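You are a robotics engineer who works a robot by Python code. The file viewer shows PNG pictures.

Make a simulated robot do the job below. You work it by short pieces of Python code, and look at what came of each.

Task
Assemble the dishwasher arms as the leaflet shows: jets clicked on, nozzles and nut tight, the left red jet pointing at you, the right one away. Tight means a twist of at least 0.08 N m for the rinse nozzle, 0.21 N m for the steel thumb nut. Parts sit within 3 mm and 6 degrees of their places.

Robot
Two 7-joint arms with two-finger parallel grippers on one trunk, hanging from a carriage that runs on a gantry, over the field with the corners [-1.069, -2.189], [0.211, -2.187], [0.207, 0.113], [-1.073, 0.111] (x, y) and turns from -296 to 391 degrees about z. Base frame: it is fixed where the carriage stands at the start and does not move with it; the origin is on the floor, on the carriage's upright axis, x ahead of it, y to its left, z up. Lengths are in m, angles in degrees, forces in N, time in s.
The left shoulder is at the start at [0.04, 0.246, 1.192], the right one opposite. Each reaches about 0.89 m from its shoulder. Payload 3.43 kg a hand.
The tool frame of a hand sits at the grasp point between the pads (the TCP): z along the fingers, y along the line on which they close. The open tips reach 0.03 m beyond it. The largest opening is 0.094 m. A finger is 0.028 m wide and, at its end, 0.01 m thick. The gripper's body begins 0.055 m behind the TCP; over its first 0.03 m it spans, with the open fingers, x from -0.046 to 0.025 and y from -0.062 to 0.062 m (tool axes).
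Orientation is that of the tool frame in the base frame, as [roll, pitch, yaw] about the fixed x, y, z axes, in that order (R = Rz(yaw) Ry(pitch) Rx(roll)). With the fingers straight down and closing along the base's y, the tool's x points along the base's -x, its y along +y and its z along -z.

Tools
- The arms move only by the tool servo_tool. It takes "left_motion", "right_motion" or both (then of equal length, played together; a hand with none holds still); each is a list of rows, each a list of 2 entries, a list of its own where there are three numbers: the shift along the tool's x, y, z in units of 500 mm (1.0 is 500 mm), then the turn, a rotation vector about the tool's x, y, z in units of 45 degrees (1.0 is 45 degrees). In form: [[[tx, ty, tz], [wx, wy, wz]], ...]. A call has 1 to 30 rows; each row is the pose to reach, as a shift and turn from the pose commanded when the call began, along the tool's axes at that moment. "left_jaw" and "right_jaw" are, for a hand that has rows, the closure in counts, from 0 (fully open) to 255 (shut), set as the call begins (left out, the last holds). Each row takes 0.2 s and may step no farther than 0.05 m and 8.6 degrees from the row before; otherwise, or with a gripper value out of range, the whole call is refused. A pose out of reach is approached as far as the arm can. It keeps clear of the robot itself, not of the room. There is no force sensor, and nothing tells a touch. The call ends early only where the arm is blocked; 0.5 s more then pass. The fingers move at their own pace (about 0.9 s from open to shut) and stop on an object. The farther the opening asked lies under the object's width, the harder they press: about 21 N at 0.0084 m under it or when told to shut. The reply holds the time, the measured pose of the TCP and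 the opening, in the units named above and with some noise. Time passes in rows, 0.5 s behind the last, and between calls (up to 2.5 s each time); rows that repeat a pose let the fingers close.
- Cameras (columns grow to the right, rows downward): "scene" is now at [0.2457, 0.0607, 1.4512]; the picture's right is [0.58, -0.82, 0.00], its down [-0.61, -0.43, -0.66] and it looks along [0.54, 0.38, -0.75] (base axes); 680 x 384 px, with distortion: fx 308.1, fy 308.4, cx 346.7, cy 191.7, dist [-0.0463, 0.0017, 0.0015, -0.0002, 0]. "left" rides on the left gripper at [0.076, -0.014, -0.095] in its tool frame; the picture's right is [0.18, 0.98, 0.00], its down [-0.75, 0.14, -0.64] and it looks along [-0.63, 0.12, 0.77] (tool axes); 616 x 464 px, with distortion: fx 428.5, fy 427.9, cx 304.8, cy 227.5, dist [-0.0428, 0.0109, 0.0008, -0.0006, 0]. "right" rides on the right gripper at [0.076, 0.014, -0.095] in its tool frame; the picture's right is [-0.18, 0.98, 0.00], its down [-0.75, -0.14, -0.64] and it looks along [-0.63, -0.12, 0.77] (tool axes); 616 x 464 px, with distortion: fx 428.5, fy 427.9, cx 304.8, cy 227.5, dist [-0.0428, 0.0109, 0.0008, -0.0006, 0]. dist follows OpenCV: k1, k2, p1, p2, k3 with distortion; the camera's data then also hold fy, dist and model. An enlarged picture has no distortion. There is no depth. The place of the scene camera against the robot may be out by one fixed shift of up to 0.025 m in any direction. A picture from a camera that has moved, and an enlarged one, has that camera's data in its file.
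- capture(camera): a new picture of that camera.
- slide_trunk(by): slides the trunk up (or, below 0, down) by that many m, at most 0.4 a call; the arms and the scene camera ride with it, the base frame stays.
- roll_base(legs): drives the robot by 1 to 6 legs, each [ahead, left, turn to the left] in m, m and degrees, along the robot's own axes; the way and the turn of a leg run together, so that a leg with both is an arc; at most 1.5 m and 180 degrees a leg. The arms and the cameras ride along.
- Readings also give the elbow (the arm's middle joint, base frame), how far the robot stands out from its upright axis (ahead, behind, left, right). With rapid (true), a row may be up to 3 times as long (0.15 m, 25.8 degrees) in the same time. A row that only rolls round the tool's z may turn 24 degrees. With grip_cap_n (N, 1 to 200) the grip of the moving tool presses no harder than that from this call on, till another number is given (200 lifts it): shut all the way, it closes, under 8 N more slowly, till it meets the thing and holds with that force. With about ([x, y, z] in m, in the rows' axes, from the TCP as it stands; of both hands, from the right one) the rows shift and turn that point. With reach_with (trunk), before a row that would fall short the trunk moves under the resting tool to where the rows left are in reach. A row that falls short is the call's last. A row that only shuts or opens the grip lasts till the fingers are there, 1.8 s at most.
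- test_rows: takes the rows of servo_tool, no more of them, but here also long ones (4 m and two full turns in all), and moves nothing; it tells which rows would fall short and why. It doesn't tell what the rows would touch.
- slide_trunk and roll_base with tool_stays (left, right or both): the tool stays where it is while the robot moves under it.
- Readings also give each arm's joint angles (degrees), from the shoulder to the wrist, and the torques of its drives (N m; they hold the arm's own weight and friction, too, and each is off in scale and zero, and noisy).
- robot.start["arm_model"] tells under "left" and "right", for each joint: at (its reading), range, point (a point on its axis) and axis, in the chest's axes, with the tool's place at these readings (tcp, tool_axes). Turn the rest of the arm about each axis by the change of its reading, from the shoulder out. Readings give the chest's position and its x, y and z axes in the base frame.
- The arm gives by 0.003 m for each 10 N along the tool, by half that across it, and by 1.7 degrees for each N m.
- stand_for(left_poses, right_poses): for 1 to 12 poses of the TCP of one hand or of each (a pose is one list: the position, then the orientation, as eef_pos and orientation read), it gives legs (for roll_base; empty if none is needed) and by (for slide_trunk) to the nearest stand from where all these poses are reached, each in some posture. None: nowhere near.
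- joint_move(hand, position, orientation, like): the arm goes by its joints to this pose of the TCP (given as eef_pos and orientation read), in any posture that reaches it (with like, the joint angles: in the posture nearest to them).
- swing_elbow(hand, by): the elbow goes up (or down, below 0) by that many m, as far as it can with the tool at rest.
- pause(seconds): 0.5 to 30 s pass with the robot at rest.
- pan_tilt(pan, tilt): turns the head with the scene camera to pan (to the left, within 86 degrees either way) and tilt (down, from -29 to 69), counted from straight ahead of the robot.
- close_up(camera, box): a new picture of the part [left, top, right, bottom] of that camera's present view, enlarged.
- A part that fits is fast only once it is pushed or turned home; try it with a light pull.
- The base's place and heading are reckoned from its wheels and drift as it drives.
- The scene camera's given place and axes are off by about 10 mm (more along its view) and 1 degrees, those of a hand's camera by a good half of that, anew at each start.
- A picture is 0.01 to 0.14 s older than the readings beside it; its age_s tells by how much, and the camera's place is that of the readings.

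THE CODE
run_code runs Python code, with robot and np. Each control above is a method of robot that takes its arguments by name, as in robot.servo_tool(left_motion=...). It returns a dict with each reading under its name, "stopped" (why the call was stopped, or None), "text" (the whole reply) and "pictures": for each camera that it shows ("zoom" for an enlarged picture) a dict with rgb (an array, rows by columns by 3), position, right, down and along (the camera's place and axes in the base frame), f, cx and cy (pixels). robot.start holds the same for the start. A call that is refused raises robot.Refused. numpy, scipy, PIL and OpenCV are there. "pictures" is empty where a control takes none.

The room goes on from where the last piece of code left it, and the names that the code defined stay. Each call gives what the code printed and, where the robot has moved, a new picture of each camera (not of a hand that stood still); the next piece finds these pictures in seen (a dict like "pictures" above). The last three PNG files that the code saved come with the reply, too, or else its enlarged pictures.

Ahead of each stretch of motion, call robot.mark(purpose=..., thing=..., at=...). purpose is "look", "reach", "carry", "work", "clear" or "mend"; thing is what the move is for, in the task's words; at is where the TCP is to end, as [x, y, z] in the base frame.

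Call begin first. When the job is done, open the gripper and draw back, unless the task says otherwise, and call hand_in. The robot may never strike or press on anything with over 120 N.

Request:
begin()

```text
The code runs in /workdir/runs/start0.
time: 0.0
left_eef_pos: [0.3501, 0.4042, 1.1456]
left_orientation: [-180.0, -0.1, -180.0]
left_finger_gap: 0.0941
left_joint angles: [-1.3, 126.3, 19.8, 120.9, -83.5, 39.6, 130.2]
left_joint torques: [9.13, 10.28, 6.52, -4.5, -0.09, 0.09, -0.05]
left_elbow: [0.0738, 0.5115, 1.403]
right_eef_pos: [0.5173, -0.4412, 1.1877]
right_orientation: [180.0, 0.0, 180.0]
right_finger_gap: 0.0944
right_joint angles: [135.5, -4.2, 118.3, 73.4, 83.7, 49.8, -150.2]
right_joint torques: [24.91, -2.24, -7.82, -5.08, 0.12, 0.07, -0.01]
right_elbow: [0.2898, -0.2478, 1.4235]
trunk travel left (down, up): [-0.425, 0.356]
robot x, y, heading: [0.0011, -0.0009, -0.0]
stands out: [0.572, 0.094, 0.598, 0.531]
chest position: [0.0011, -0.0001, 1.1917]
chest axes: [[1.0, 0.0, 0.0], [0.0, 1.0, 0.0], [0.0, 0.0, 1.0]]
head pan, tilt: [35.3, 48.4]
at 0 s; pictures: scene, right, left
```

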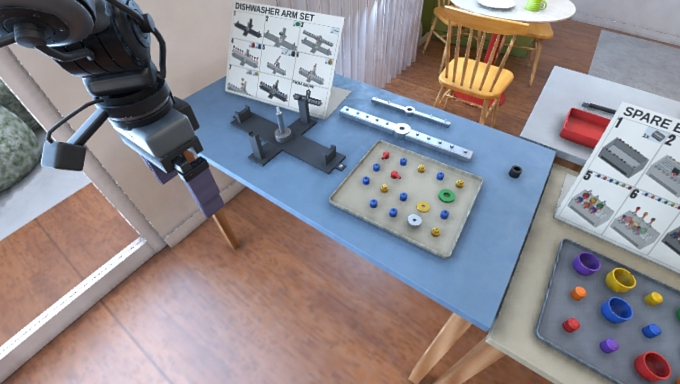

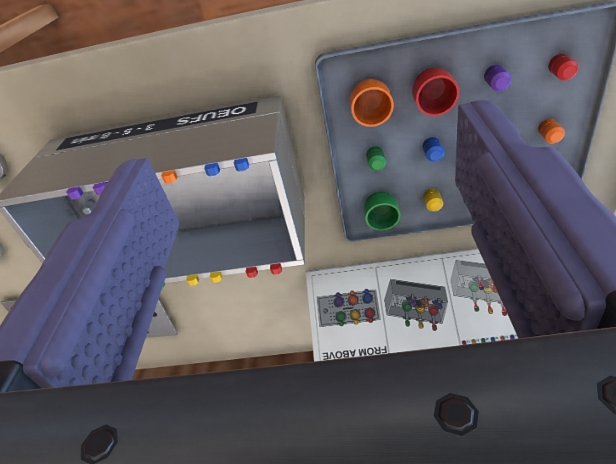

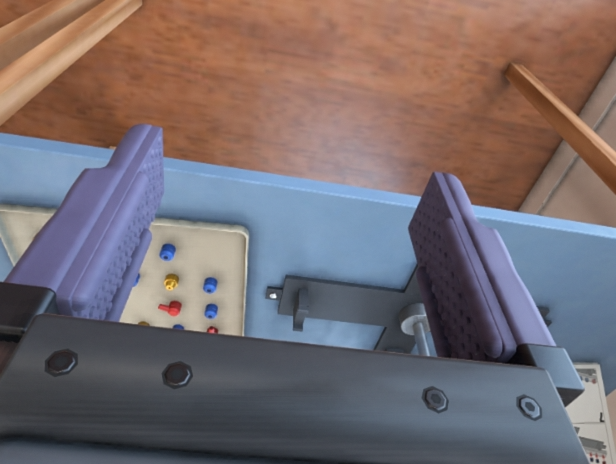

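```python
from PIL import Image
import cv2
def save(p,name):
    Image.fromarray(np.asarray(p['rgb'] if isinstance(p,dict) else p).astype(np.uint8)).save(name)
print(robot.start.keys())
print(robot.start['arm_model'])
for k,v in robot.start['pictures'].items():
    print(k,{a:b for a,b in v.items() if a!='rgb'})
r=robot.close_up(camera='scene',box=[215,0,355,125]); save(r['pictures']['zoom'],'a.png'); print(r['text'])
print({a:b for a,b in r['pictures']['zoom'].items() if a!='rgb'})
r=robot.close_up(camera='scene',box=[320,130,490,265]); save(r['pictures']['zoom'],'b.png')
r=robot.close_up(camera='scene',box=[220,80,360,190]); save(r['pictures']['zoom'],'c.png')
```

```text
dict_keys(['stopped', 'text', 'time', 'left_eef_pos', 'left_orientation', 'left_finger_gap', 'left_joint angles', 'left_joint torques', 'left_elbow', 'right_eef_pos', 'right_orientation', 'right_finger_gap', 'right_joint angles', 'right_joint torques', 'right_elbow', 'trunk travel left (down, up)', 'robot x, y, heading', 'stands out', 'chest position', 'chest axes', 'head pan, tilt', 'pictures', 'arm_model'])
{'left': {'at': [-1.29, 126.3, 19.83, 120.86, -83.5, 39.58, 130.22], 'range': [[-66.0, 170.0], [-23.0, 147.0], [-147.0, 147.0], [2.0, 144.0], [-84.0, 84.0], [-115.0, 115.0], [-172.0, 172.0]], 'point': [[0.04, 0.1732, 0.0], [0.04, 0.2462, 0.0], [0.0414, 0.3281, 0.0602], [0.0741, 0.513, 0.2084], [0.3177, 0.3656, 0.2037], [0.3498, 0.4036, 0.1435], [0.3499, 0.4036, 0.0885]], 'axis': [[0.0, -1.0, 0.0], [0.9997, 0.0, -0.0224], [-0.0133, -0.806, -0.5918], [0.3221, 0.5569, -0.7656], [-0.497, -0.5888, -0.6374], [-0.7641, 0.6451, -0.0001], [-0.0002, -0.0001, 1.0]], 'slides': [False, False, False, False, False, False, False], 'tcp': [0.3499, 0.4037, -0.0465], 'tool_axes': [[-1.0, -0.0009, -0.0002], [-0.0009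, 1.0, 0.0001], [0.0002, 0.0001, -1.0]]}, 'right': {'at': [135.54, -4.22, 118.35, 73.43, 83.65, 49.81, -150.18], 'range': [[-66.0, 170.0], [-23.0, 147.0], [-147.0, 147.0], [2.0, 144.0], [-84.0, 84.0], [-115.0, 115.0], [-172.0, 172.0]], 'point': [[0.04, -0.1732, 0.0], [0.04, -0.2462, 0.0], [0.111, -0.2387, 0.0724], [0.2887, -0.2487, 0.2322], [0.4668, -0.4708, 0.2359], [0.5186, -0.4411, 0.1855], [0.5186, -0.4411, 0.1305]], 'axis': [[0.0, -1.0, 0.0], [0.7138, 0.0, -0.7004], [0.6984, 0.0737, 0.7119], [0.6037, 0.4735, -0.6413], [0.5598, 0.3209, 0.7639], [-0.4974, 0.8675, 0.0], [0.0, 0.0001, -1.0]], 'slides': [False, False, False, False, False, False, False], 'tcp': [0.5186, -0.4411, -0.0045], 'tool_axes': [[-1.0, -0.0001, 0.0], [-0.0001, 1.0, 0.0001], [0.0, 0.0001, -1.0]]}}
scene {'position': array([0.2457, 0.0607, 1.4512]), 'right': array([ 0.5775, -0.8164,  0.    ]), 'down': array([-0.6108, -0.4321, -0.6635]), 'along': array([ 0.5417,  0.3832, -0.7482]), 'f': 308.1, 'cx': 346.7, 'cy': 191.7, 'fy': 308.4, 'dist': array([-0.0463,  0.0017,  0.0015, -0.0002,  0.    ]), 'model': 'radial', 'age_s': 0.124}
right {'position': array([ 0.4419, -0.4268,  1.2819]), 'right': array([ 1.836e-01,  9.830e-01, -3.000e-04]), 'down': array([ 0.7537, -0.1405,  0.642 ]), 'along': array([ 0.6311, -0.1181, -0.7667]), 'f': 428.5, 'cx': 304.8, 'cy': 227.5, 'fy': 427.9, 'dist': array([-0.0428,  0.0109,  0.0008, -0.0006,  0.    ]), 'model': 'radial', 'age_s': 0.099}
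left {'position': array([0.2736, 0.3899, 1.2404]), 'right': array([-0.1843,  0.9828, -0.0012]), 'down': array([0.7532, 0.142 , 0.6423]), 'along': array([ 0.6314,  0.1176, -0.7665]), 'f': 428.5, 'cx': 304.8, 'cy': 227.5, 'fy': 427.9, 'dist': array([-0.0428,  0.0109,  0.0008, -0.0006,  0.    ]), 'model': 'radial', 'age_s': 0.115}
2.94 times; it has an f, cx and cy of its own
{'position': array([0.2457, 0.0607, 1.4512]), 'right': array([ 0.5775, -0.8164,  0.    ]), 'down': array([-0.6108, -0.4321, -0.6635]), 'along': array([ 0.5417,  0.3832, -0.7482]), 'f': 907.3, 'cx': 527.1, 'cy': 581.8, 'age_s': 0.124}
at 0 s; pictures: a.png, b.png, c.png
```

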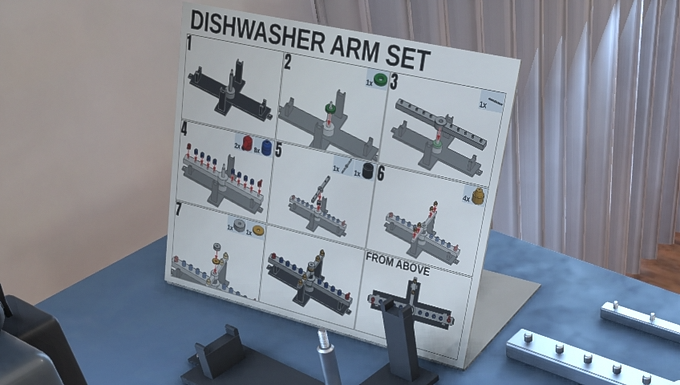

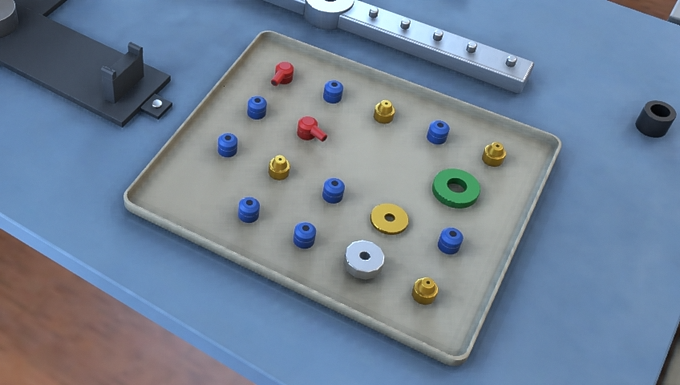

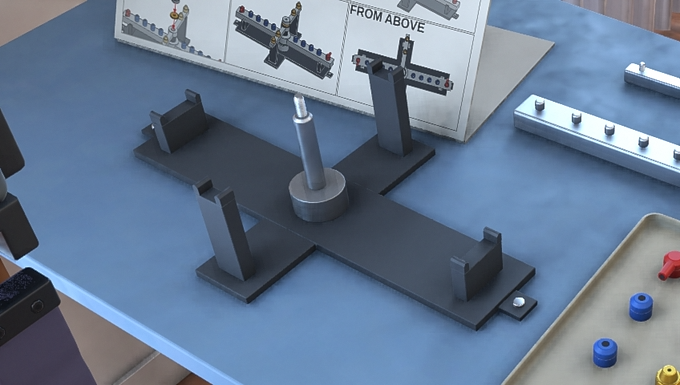

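```python
def zoom(cam,box,name=None,scale=1):
    r=robot.close_up(camera=cam,box=box); p=r['pictures']['zoom']
    if name:
        im=Image.fromarray(p['rgb'].astype(np.uint8))
        if scale!=1: im=im.resize((int(im.width*scale),int(im.height*scale)),Image.LANCZOS)
        im.save(name)
    return p
zoom('scene',[228,8,342,72],'a.png',2)
zoom('scene',[220,45,334,109],'b.png',2)
zoom('scene',[330,85,490,170],'c.png',2)
```

```text
at 0 s; pictures: a.png, b.png, c.png
```

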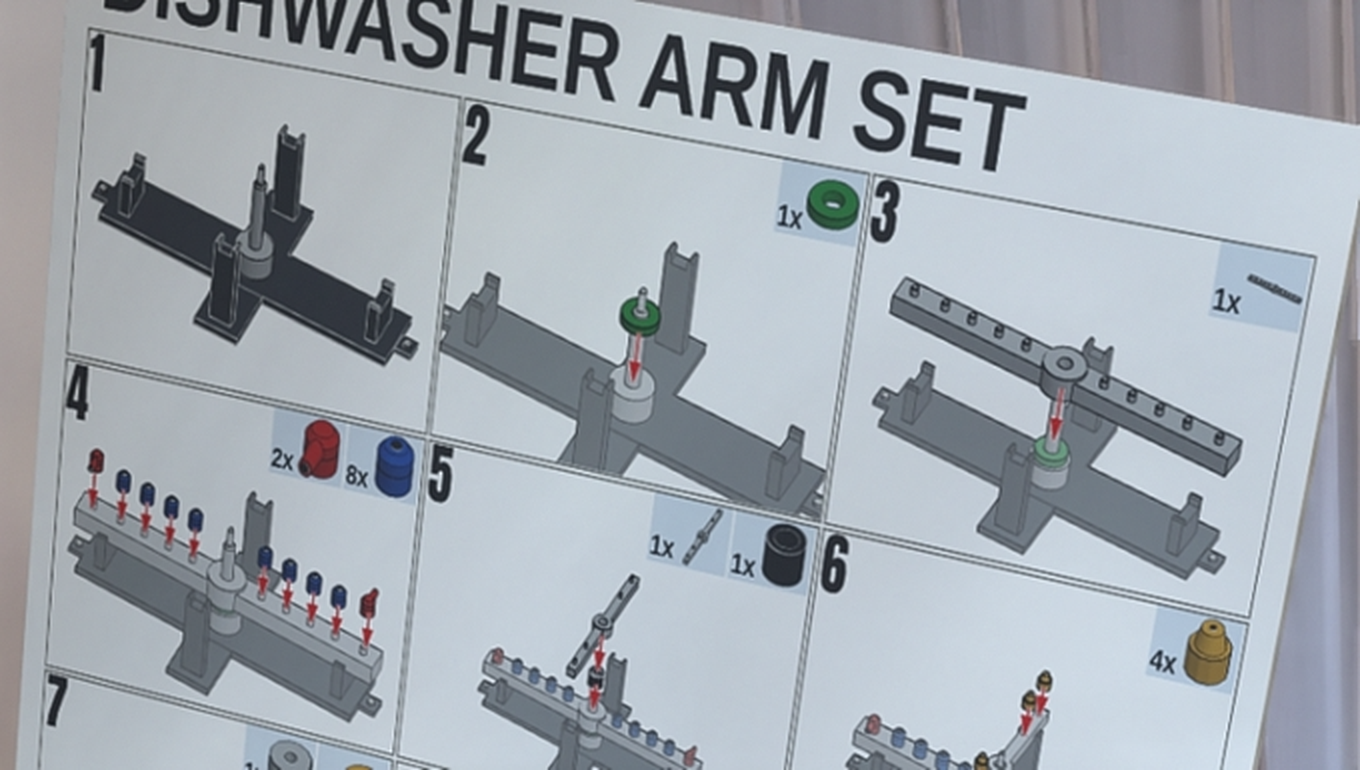

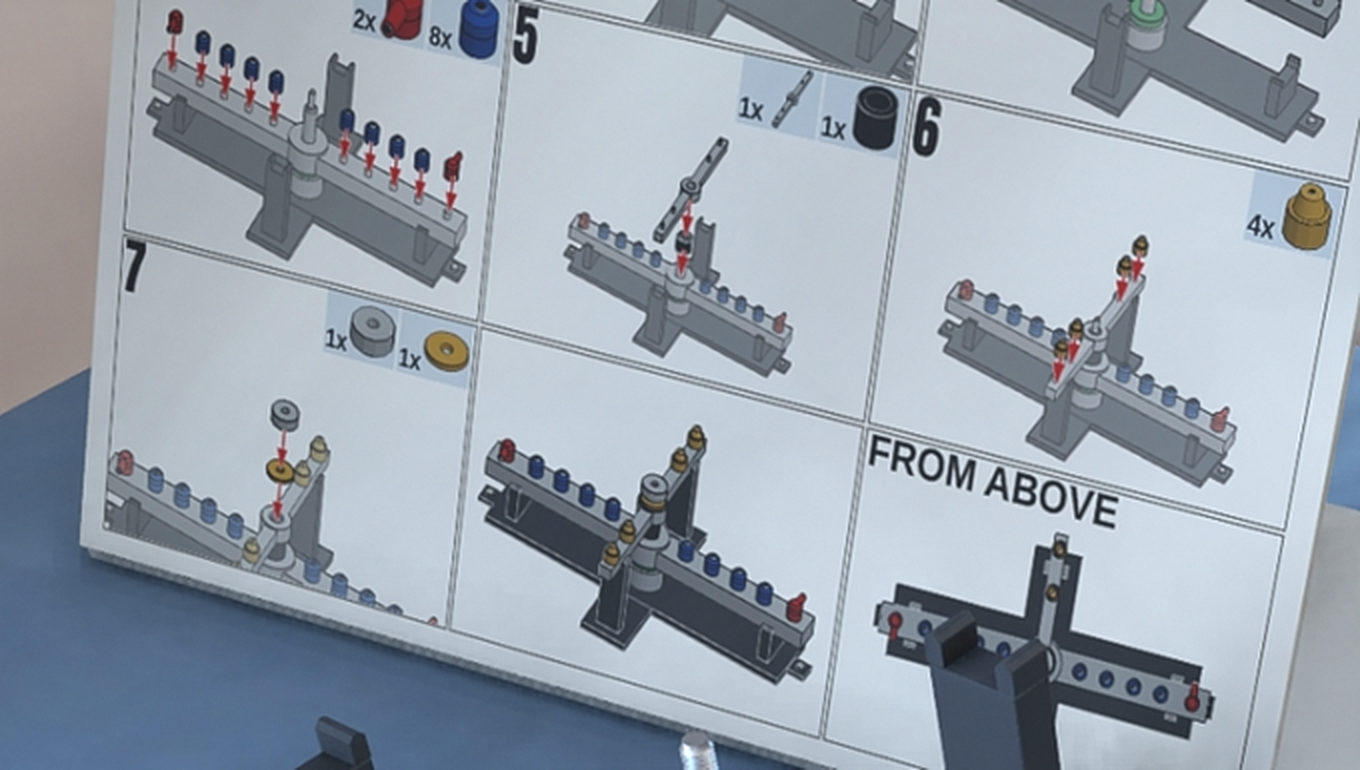

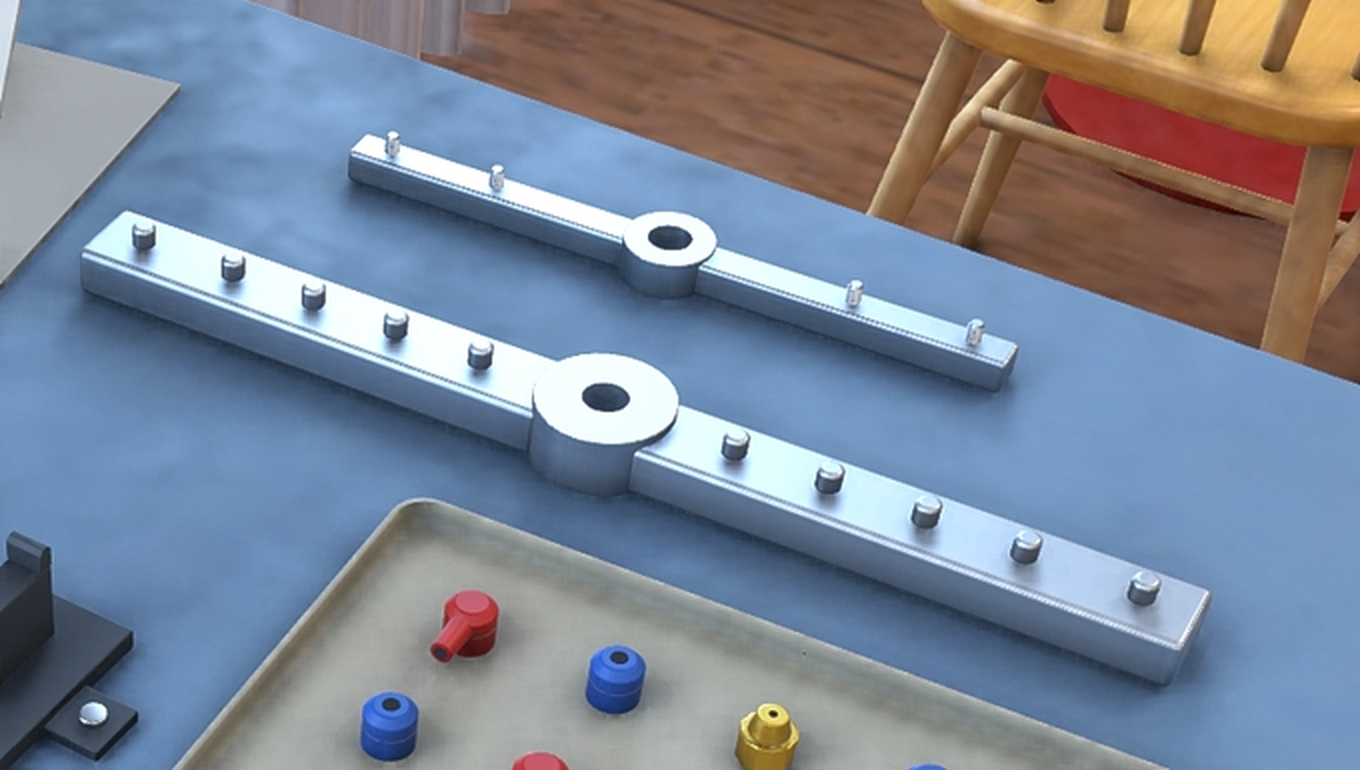

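```python
Z={}
Z['t1']=zoom('scene',[355,135,468,199],'a.png',2)
Z['t2']=zoom('scene',[355,180,468,244],'b.png',2)
Z['s']=zoom('scene',[228,95,356,180],'c.png',2)
for k,v in Z.items(): print(k,v['rgb'].shape,v['f'],v['cx'],v['cy'])
```

```text
t1 (385, 680, 3) 1835.0 -49.6 341.1
t2 (385, 680, 3) 1838.6 -49.8 70.9
s (385, 680, 3) 1374.8 587.3 436.9
at 0 s; pictures: a.png, b.png, c.png
```

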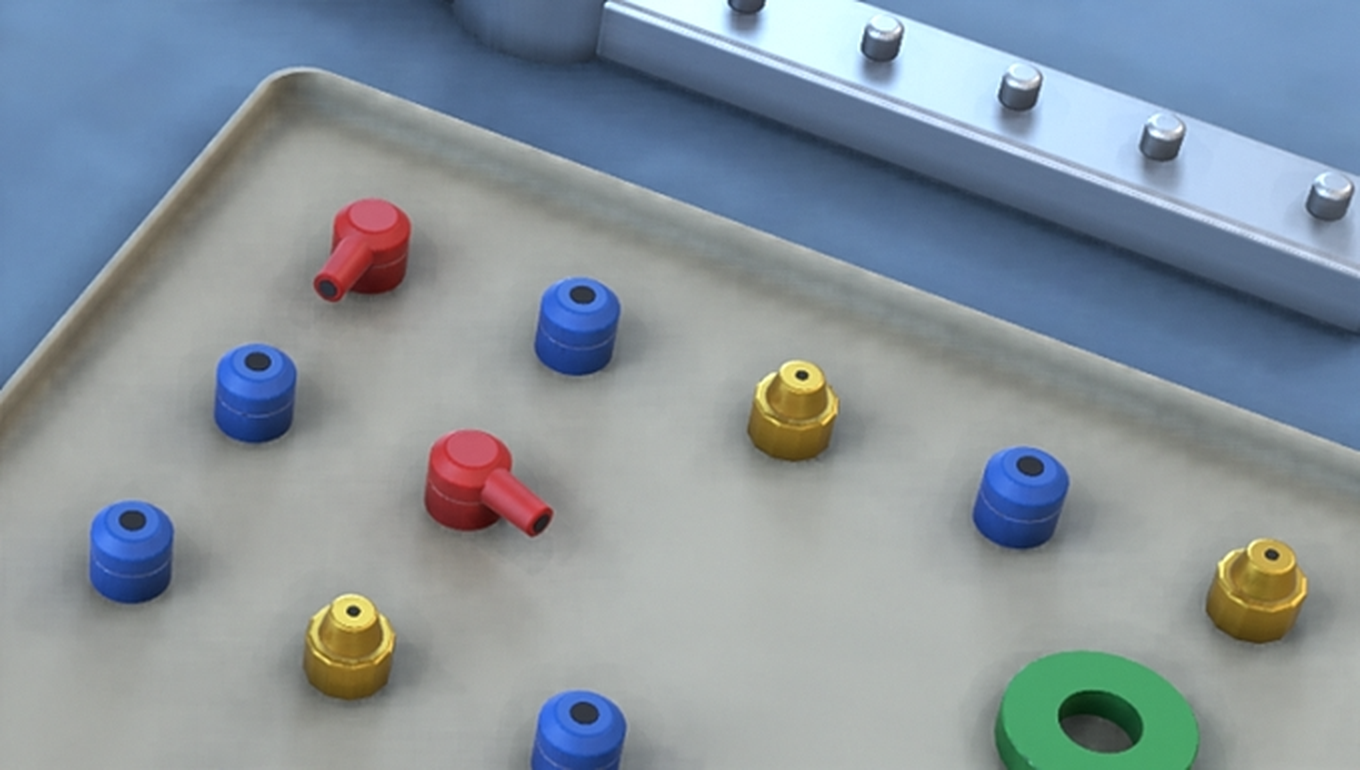

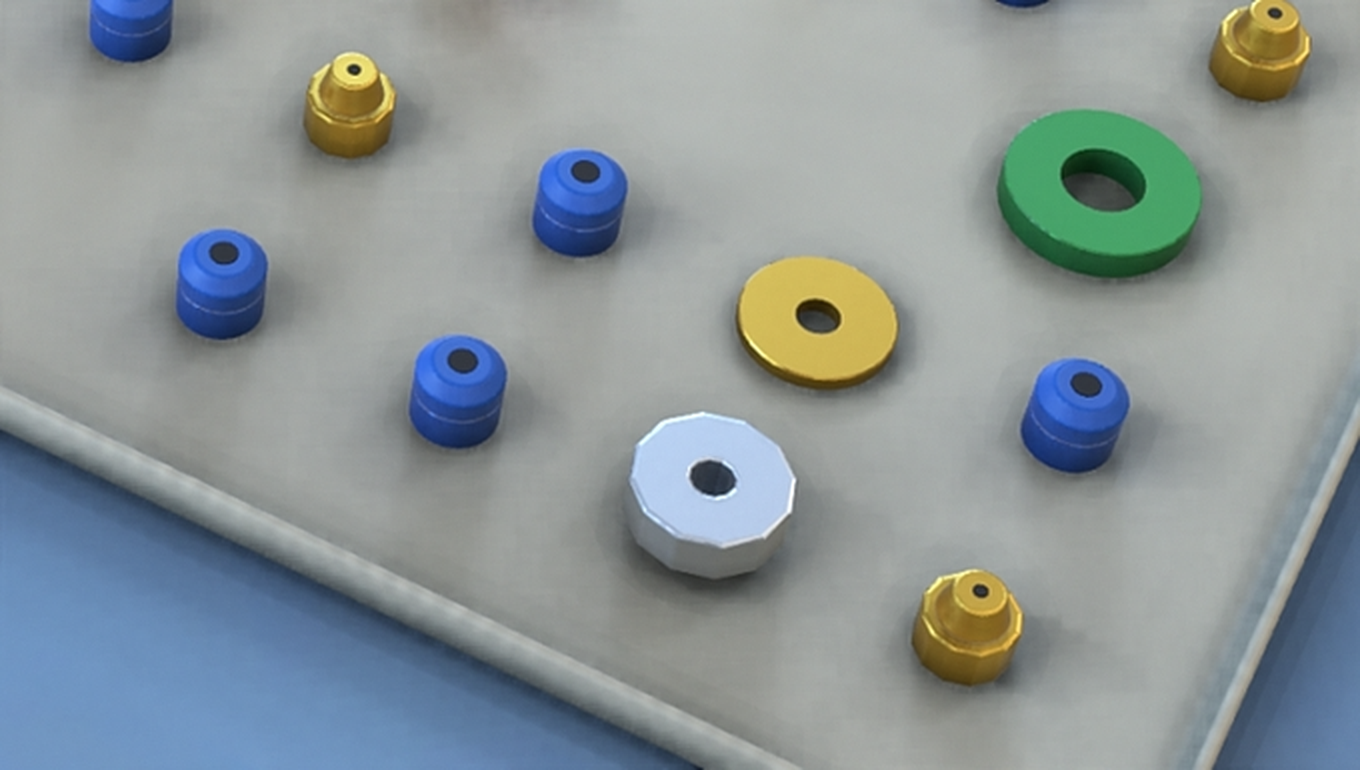

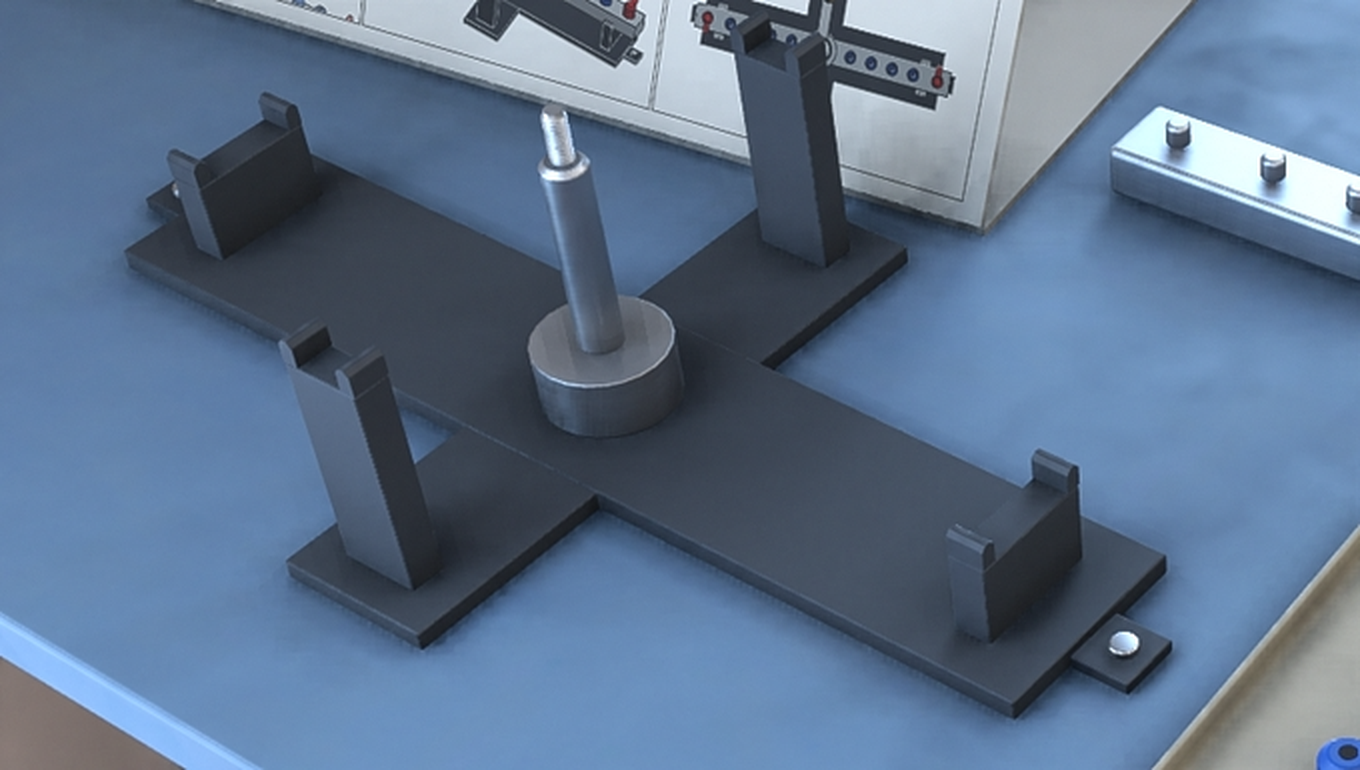

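```python
from scipy.spatial.transform import Rotation as Rot
np.set_printoptions(precision=4,suppress=True,linewidth=150)
def camR(p): 
    M=np.stack([p['right'],p['down'],p['along']],1).astype(float)
    U,_,Vt=np.linalg.svd(M); return U@Vt
def ray(p,u,v):
    if 'dist' in p and p['dist'] is not None:
        K=np.array([[p['f'],0,p['cx']],[0,p.get('fy',p['f']),p['cy']],[0,0,1.]])
        x,y=cv2.undistortPoints(np.array([[[u,v]]],float),K,np.array(p['dist'],float))[0,0]
    else: x,y=(u-p['cx'])/p['f'],(v-p['cy'])/p['f']
    d=camR(p)@np.array([x,y,1.]); return np.array(p['position'],float),d/np.linalg.norm(d)
def onz(p,u,v,z):
    o,d=ray(p,u,v); return o+d*(z-o[2])/d[2]
def tri(rays):
    A=np.zeros((3,3));b=np.zeros(3)
    for o,d in rays:
        M=np.eye(3)-np.outer(d,d);A+=M;b+=M@o
    X=np.linalg.solve(A,b)
    return X,[np.linalg.norm(np.cross(X-o,d)) for o,d in rays]
def proj(p,X):
    c=camR(p).T@(np.array(X)-p['position']); x,y=c[0]/c[2],c[1]/c[2]
    if 'dist' in p and p['dist'] is not None:
        k1,k2,p1,p2,k3=p['dist']; r2=x*x+y*y; s=1+k1*r2+k2*r2*r2+k3*r2**3
        x,y=x*s+2*p1*x*y+p2*(r2+2*x*x),y*s+p1*(r2+2*y*y)+2*p2*x*y
    return np.array([p['f']*x+p['cx'],p.get('fy',p['f'])*y+p['cy']])
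Z['l1']=zoom('left',[140,235,300,355],'a.png',2)
Z['l2']=zoom('left',[270,250,450,385],'b.png',2)
Z['sp']=zoom('scene',[460,140,573,204],'c.png',2)
print(Z['l1']['rgb'].shape)
```

```text
(462, 616, 3)
at 0 s; pictures: a.png, b.png, c.png
```

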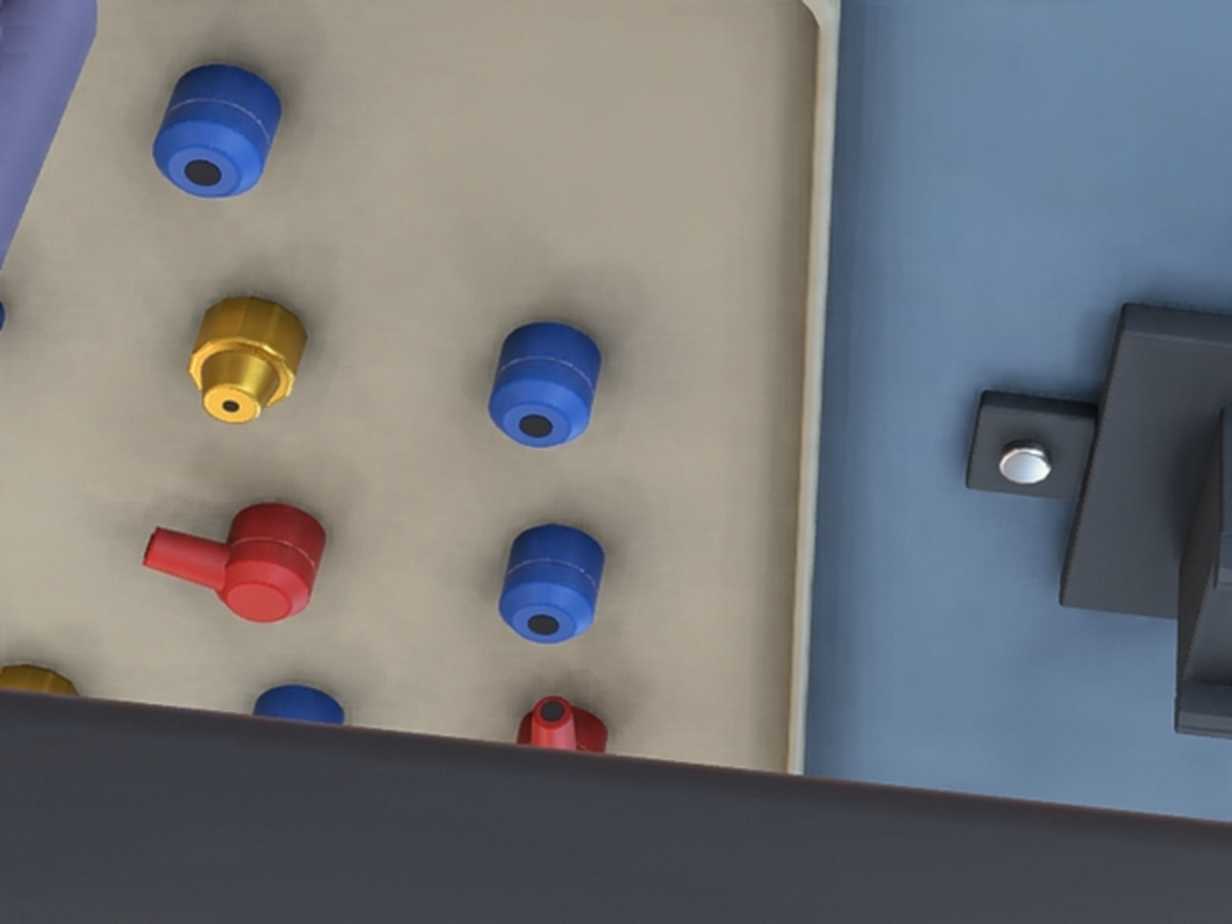

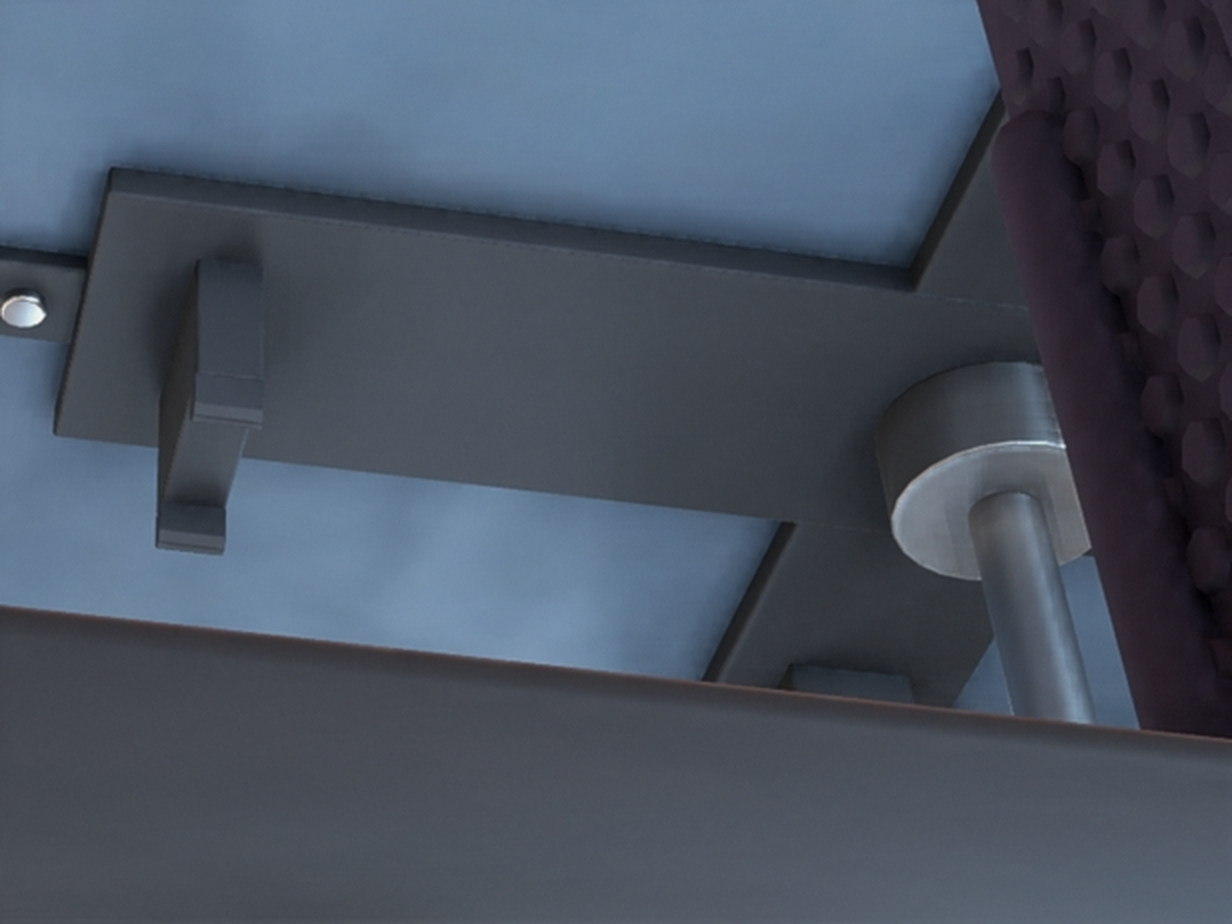

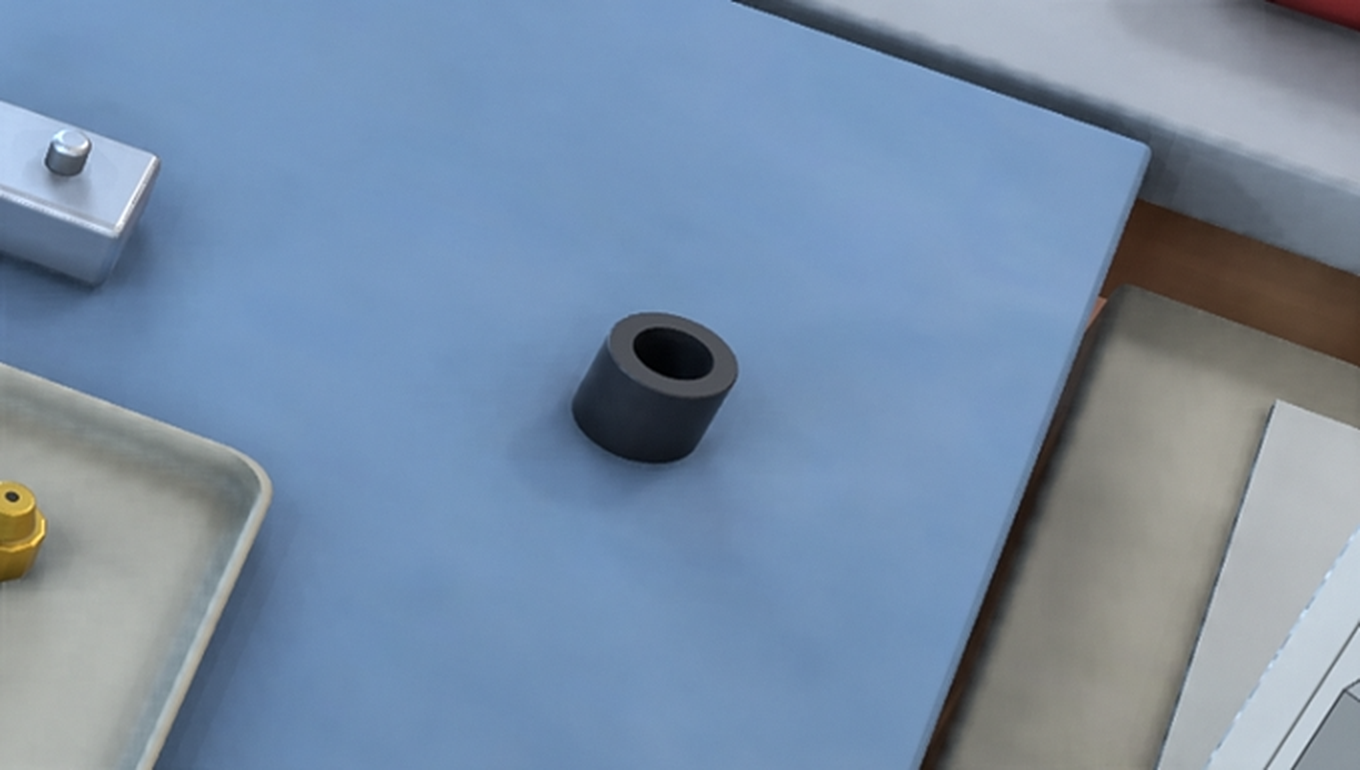

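```python
def r2(p,u,v,s=2): return ray(p,(u+.5)/s-.5,(v+.5)/s-.5)
def oz2(p,u,v,z,s=2): return onz(p,(u+.5)/s-.5,(v+.5)/s-.5,z)
pairs={'b1':(('t2',224,253),('l1',202,173)),
'n1':(('t1',353,611),('l1',231,406)),
'b2':(('t1',132,520),('l1',535,426)),
'b3':(('t1',257,361),('l1',543,625)),
'r1':(('t1',470,448),('l1',259,601)),
'screw':(('s',1124,643),('l1',1025,464)),
'c1':(('s',1013,702),('l2',110,193)),
'c2':(('s',1165,556),('l2',55,433)),
'c3':(('s',597,495),('l2',915,290)),
}
for k,pp in pairs.items():
    print(k,tri([r2(Z[a],u,v) for a,u,v in pp]))
```

```text
b1 (array([0.6816, 0.2878, 0.8556]), [np.float64(0.007748142681398735), np.float64(0.007748142681398843)])
n1 (array([0.7417, 0.2916, 0.8546]), [np.float64(0.008841839289893766), np.float64(0.00884183928989383)])
b2 (array([0.7357, 0.3452, 0.856 ]), [np.float64(0.009062481767856897), np.float64(0.00906248176785721)])
b3 (array([0.7963, 0.3493, 0.854 ]), [np.float64(0.010198386039954231), np.float64(0.010198386039954412)])
r1 (array([0.8016, 0.2956, 0.8521]), [np.float64(0.01016509730990905), np.float64(0.010165097309909124)])
screw (array([0.7447, 0.4341, 0.8438]), [np.float64(0.00985483593057284), np.float64(0.00985483593057297)])
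c1 (array([0.7023, 0.4457, 0.8466]), [np.float64(0.00905945676759201), np.float64(0.009059456767592056)])
c2 (array([0.786 , 0.4472, 0.8426]), [np.float64(0.010468436441737528), np.float64(0.010468436441737446)])
c3 (array([0.6973, 0.6131, 0.8495]), [np.float64(0.009604989117166882), np.float64(0.009604989117166953)])
at 0 s; pictures: none, as the robot has not moved
```

```python
S0=robot.start['pictures']['scene']
zt=0.83
for k,(u,v,z) in {'spindle base':(283,131,zt+.035),'cradleL':(240,113,zt+.04),'cradleR':(331,150,zt+.04),'postN':(252,134,zt+.09),'postF':(302,97,zt+.09),
 'long hub':(402,127,zt+.03),'longL':(344,109,zt+.02),'longR':(471,153,zt+.02),'short hub':(409,108,zt+.02),'shortL':(373,98,zt+.01),'shortR':(450,122,zt+.01),'spacer':(516,168,zt+.03),
 'green':(447,195,zt+.01),'washer':(423,207,zt),'nut':(415,219,zt+.015),'noz':(436,231,zt+.02),'red':(386,155,zt+.02),'leafL':(225,91,zt),'leafR':(326,120,zt),'tableC':(556,151,zt),'tableN':(488,328,zt)}.items():
    print(k,onz(S0,u,v,z))
AM=robot.start['arm_model']
def fk(q,side='left',full=False):
    m=AM[side]; T=np.eye(4); pts=[];axs=[]
    for i in range(7):
        p=np.array(m['point'][i]);a=np.array(m['axis'][i]);a=a/np.linalg.norm(a)
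        pts.append(T[:3,:3]@p+T[:3,3]);axs.append(T[:3,:3]@a)
        R=Rot.from_rotvec(a*np.radians(q[i]-m['at'][i])).as_matrix()
        A=np.eye(4);A[:3,:3]=R;A[:3,3]=p-R@p;T=T@A
    P=T[:3,:3]@np.array(m['tcp'])+T[:3,3]; R=T[:3,:3]@np.array(m['tool_axes']).T
    return (P,R,np.array(pts),np.array(axs)) if full else (P,R)
m=AM['left']; q=list(m['at'])
for q4 in [2,10,20,30,45,60,90,120]:
    q[3]=q4; P,R,pts,axs=fk(q,full=True); print(q4,np.linalg.norm(pts[5]-pts[1]))
print(fk([0,0,0,0,0,0,0],full=True))
```

```text
spindle base [0.7612 0.667  0.865 ]
cradleL [0.7466 0.8462 0.87  ]
cradleR [0.7709 0.4874 0.87  ]
postN [0.6533 0.6721 0.92  ]
postF [0.8778 0.6828 0.92  ]
long hub [0.9985 0.3786 0.86  ]
longL [0.986  0.5957 0.85  ]
longR [1.0192 0.1564 0.85  ]
short hub [1.1219 0.4161 0.85  ]
shortL [1.1176 0.5596 0.84  ]
shortR [1.1432 0.2714 0.84  ]
spacer [1.0201 0.0281 0.86  ]
green [0.8318 0.1509 0.84  ]
washer [0.7664 0.1871 0.83  ]
nut [0.7083 0.1835 0.845 ]
noz [0.7016 0.1258 0.85  ]
red [0.8642 0.3576 0.85  ]
leafL [0.8487 1.0637 0.83  ]
leafR [0.9213 0.6251 0.83  ]
tableC [ 1.2148 -0.0584  0.83  ]
tableN [ 0.5645 -0.0535  0.83  ]
2 0.6364493211674331
10 0.6384981284031384
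20 0.6367730751762661
30 0.6303005275485131
45 0.6118151400653885
60 0.5831126417100906
90 0.4973718732052501
120 0.37970682323364585
(array([ 0.0401,  0.2464, -0.89  ]), array([[-1.    ,  0.    ,  0.0003],
       [ 0.    ,  1.    , -0.    ],
       [-0.0003, -0.    , -1.    ]]), array([[ 0.04  ,  0.1732,  0.    ],
       [ 0.04  ,  0.2462,  0.    ],
       [ 0.0401,  0.2462, -0.1017],
       [ 0.0713,  0.2462, -0.3388],
       [ 0.0401,  0.2462, -0.6219],
       [ 0.0401,  0.2462, -0.7   ],
       [ 0.0401,  0.2463, -0.755 ]]), array([[ 0.    , -1.    ,  0.    ],
       [ 1.    ,  0.    ,  0.0001],
       [-0.0002,  0.0001,  1.    ],
       [-0.0001, -1.    ,  0.    ],
       [ 1.    , -0.0001,  0.0002],
       [-0.0001, -1.    ,  0.    ],
       [-0.0003,  0.    ,  1.    ]]))
at 0 s; pictures: none, as the robot has not moved
```

```python
for i in range(4):
    r=robot.capture(camera='left'); p=r['pictures']['left']
    print([k for k in r.keys()] if i==0 else '',r['text'],p['position'],p['along'])
zoom('left',[0,100,220,340],'a.png',2); zoom('left',[390,150,610,390],'b.png',2)
P=lambda x,y,z,yaw=180:[x,y,z,180,0,yaw]
for name,poses in {'all':[P(.735,.845,.92),P(1.10,.39,.86,90),P(1.0,.02,.87),P(.69,.11,.86),P(.745,.645,1.0),P(.87,.66,.96)],
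 'stand':[P(.735,.845,.92),P(.85,.34,.86),P(.69,.11,.86),P(.745,.645,1.0),P(.87,.66,.96)],
 'stand+long':[P(.735,.845,.92),P(.98,.36,.87,90),P(.69,.11,.86),P(.745,.645,1.0),P(.87,.66,.96)],
 'short':[P(1.10,.39,.86,90),P(1.0,.02,.87),P(.745,.645,1.0)]}.items():
    try:
        r=robot.stand_for(left_poses=poses); print(name,r['text'])
    except Exception as e: print(name,e)
```

```text
['stopped', 'text', 'taken', 'pictures'] taken [0.2736 0.3899 1.2404] [ 0.6314  0.1176 -0.7665]
 taken [0.2736 0.3899 1.2404] [ 0.6314  0.1176 -0.7665]
 taken [0.2736 0.3899 1.2404] [ 0.6314  0.1176 -0.7665]
 taken [0.2736 0.3899 1.2404] [ 0.6314  0.1176 -0.7665]
all legs: None
by: None
stand legs: None
by: None
stand+long legs: None
by: None
short legs: None
by: None
at 0 s; pictures: scene, a.png, b.png
```

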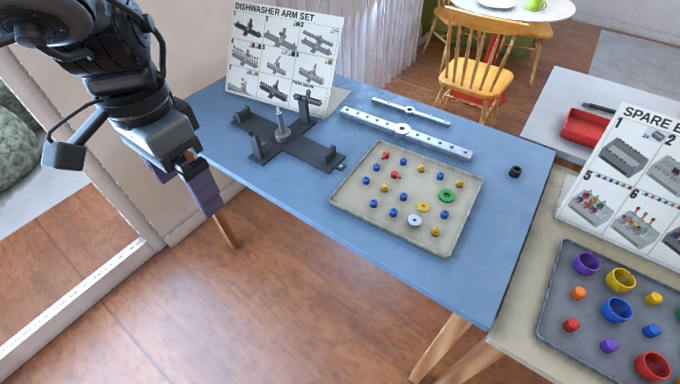

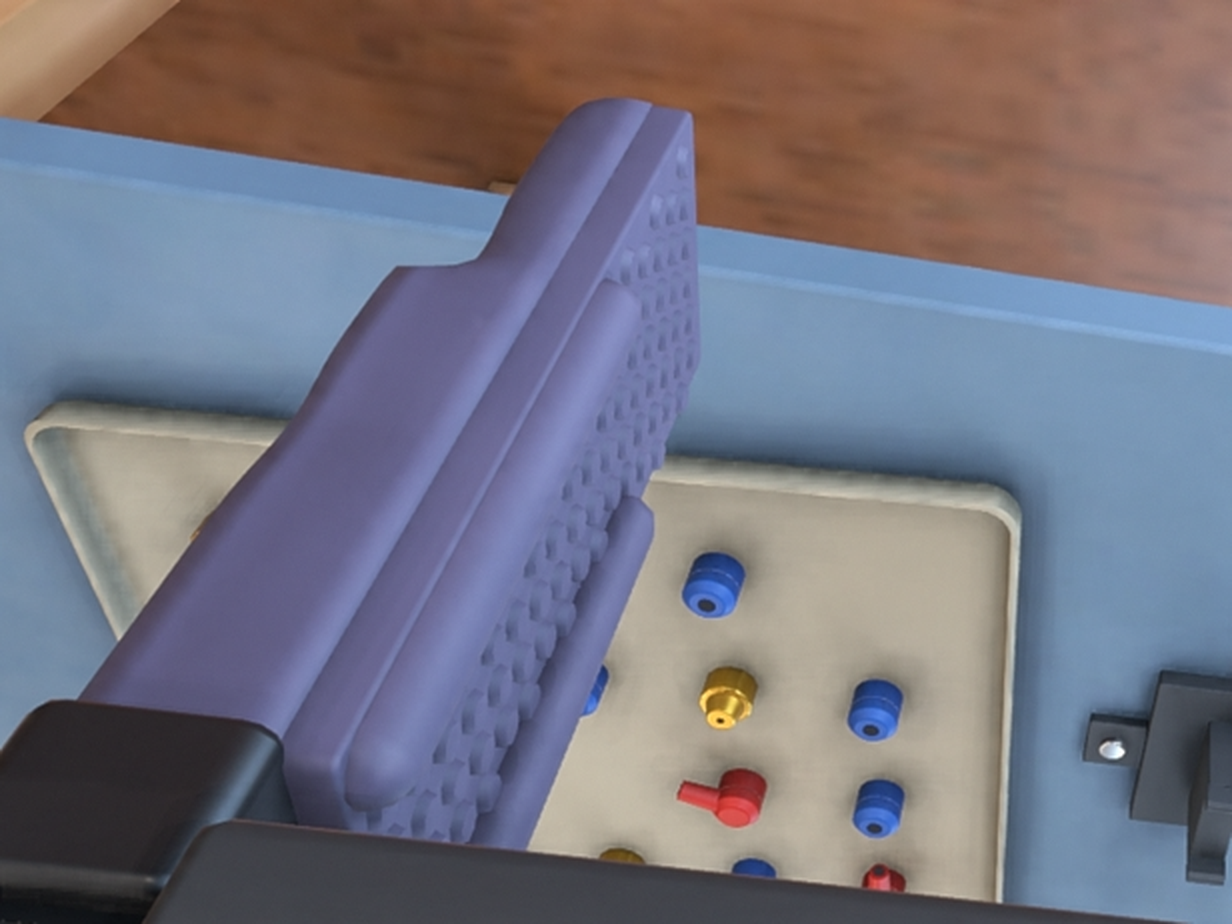

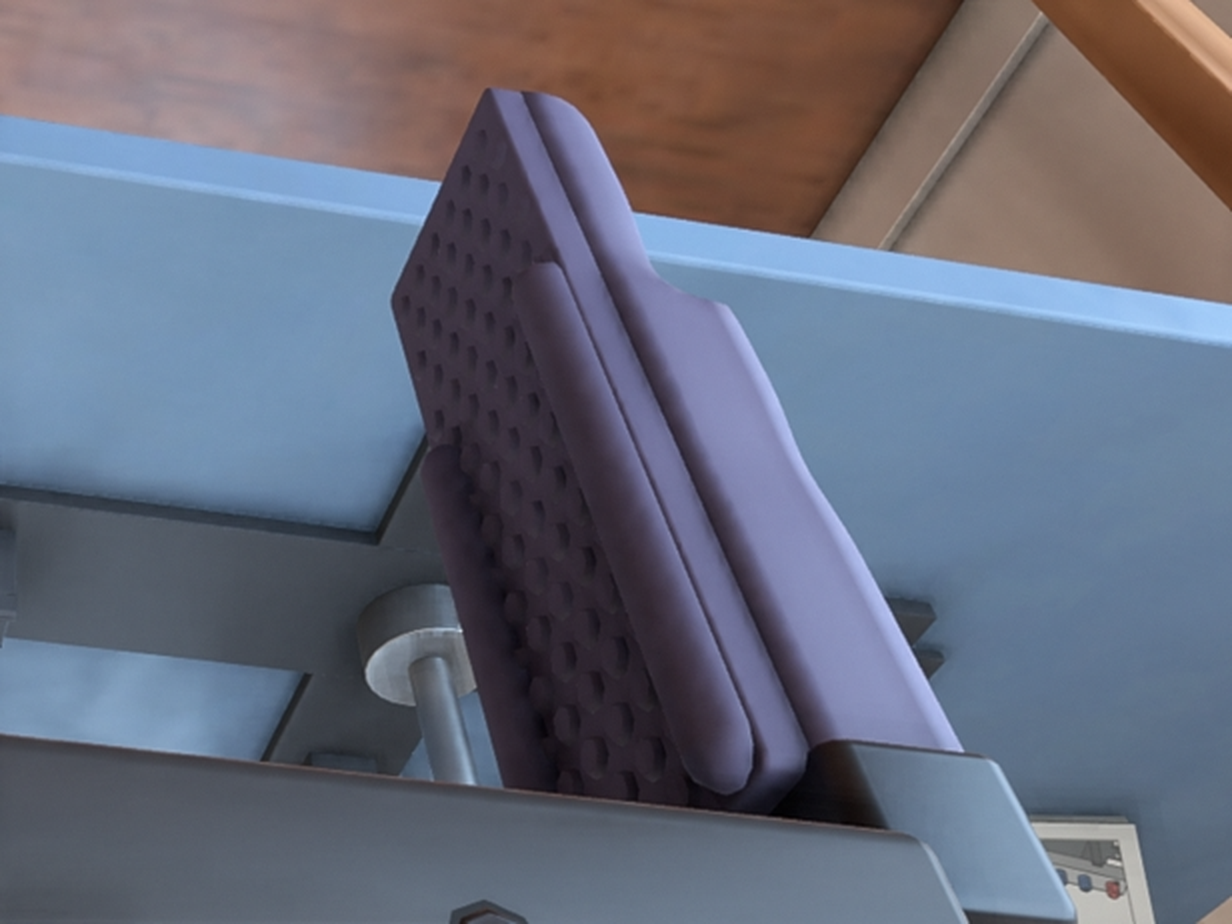

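```python
for name,poses in {'leftjet':[P(.735,.845,.92)],'spindle':[P(.745,.645,1.0)],'green':[P(.82,.14,.86)],'long':[P(.98,.36,.87,90)],'long2':[P(.98,.36,.87,-90)],'short':[P(1.10,.39,.86,90)],'short2':[P(1.10,.39,.86,-90)],'spacer':[P(1.0,.02,.87)],'farnoz':[P(.87,.66,.96)]}.items():
    try:
        r=robot.stand_for(left_poses=poses); print(name,r['text'].replace('\n',' '))
        r=robot.stand_for(right_poses=poses); print('   R',r['text'].replace('\n',' '))
    except Exception as e: print(name,e)
```

```text
leftjet legs: [[0.2037, 0.113, 0.0], [0.0, 0.0, -15.0]] by: 0.0
   R legs: None by: None
spindle legs: [[0.2037, 0.0747, 0.0], [0.0, 0.0, -15.0]] by: 0.0
   R legs: [[0.2037, 0.113, 0.0], [0.0, 0.0, 90.0]] by: 0.0
green legs: [[0.2039, -0.0003, 0.0], [0.0, 0.0, -15.0]] by: 0.0
   R legs: [[0.2037, 0.0747, 0.0], [0.0, 0.0, 30.0]] by: 0.0
long legs: [[0.2037, 0.113, 0.0], [0.0, 0.0, -60.0]] by: -0.1
   R legs: [[0.2037, 0.113, 0.0], [0.0, 0.0, 90.0]] by: -0.1
long2 legs: [[0.2037, 0.113, 0.0], [0.0, 0.0, -60.0]] by: -0.1
   R legs: [[0.2037, 0.113, 0.0], [0.0, 0.0, 90.0]] by: -0.1
short legs: None by: None
   R legs: None by: None
short2 legs: None by: None
   R legs: None by: None
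spacer legs: [[0.204, -0.0753, 0.0], [0.0, 0.0, -60.0]] by: -0.1
   R legs: [[0.2037, 0.0747, 0.0], [0.0, 0.0, 60.0]] by: -0.1
farnoz legs: [[0.2037, 0.113, 0.0], [0.0, 0.0, -30.0]] by: 0.0
   R legs: [[0.2037, 0.113, 0.0], [0.0, 0.0, 90.0]] by: 0.0
at 0 s; pictures: scene
```

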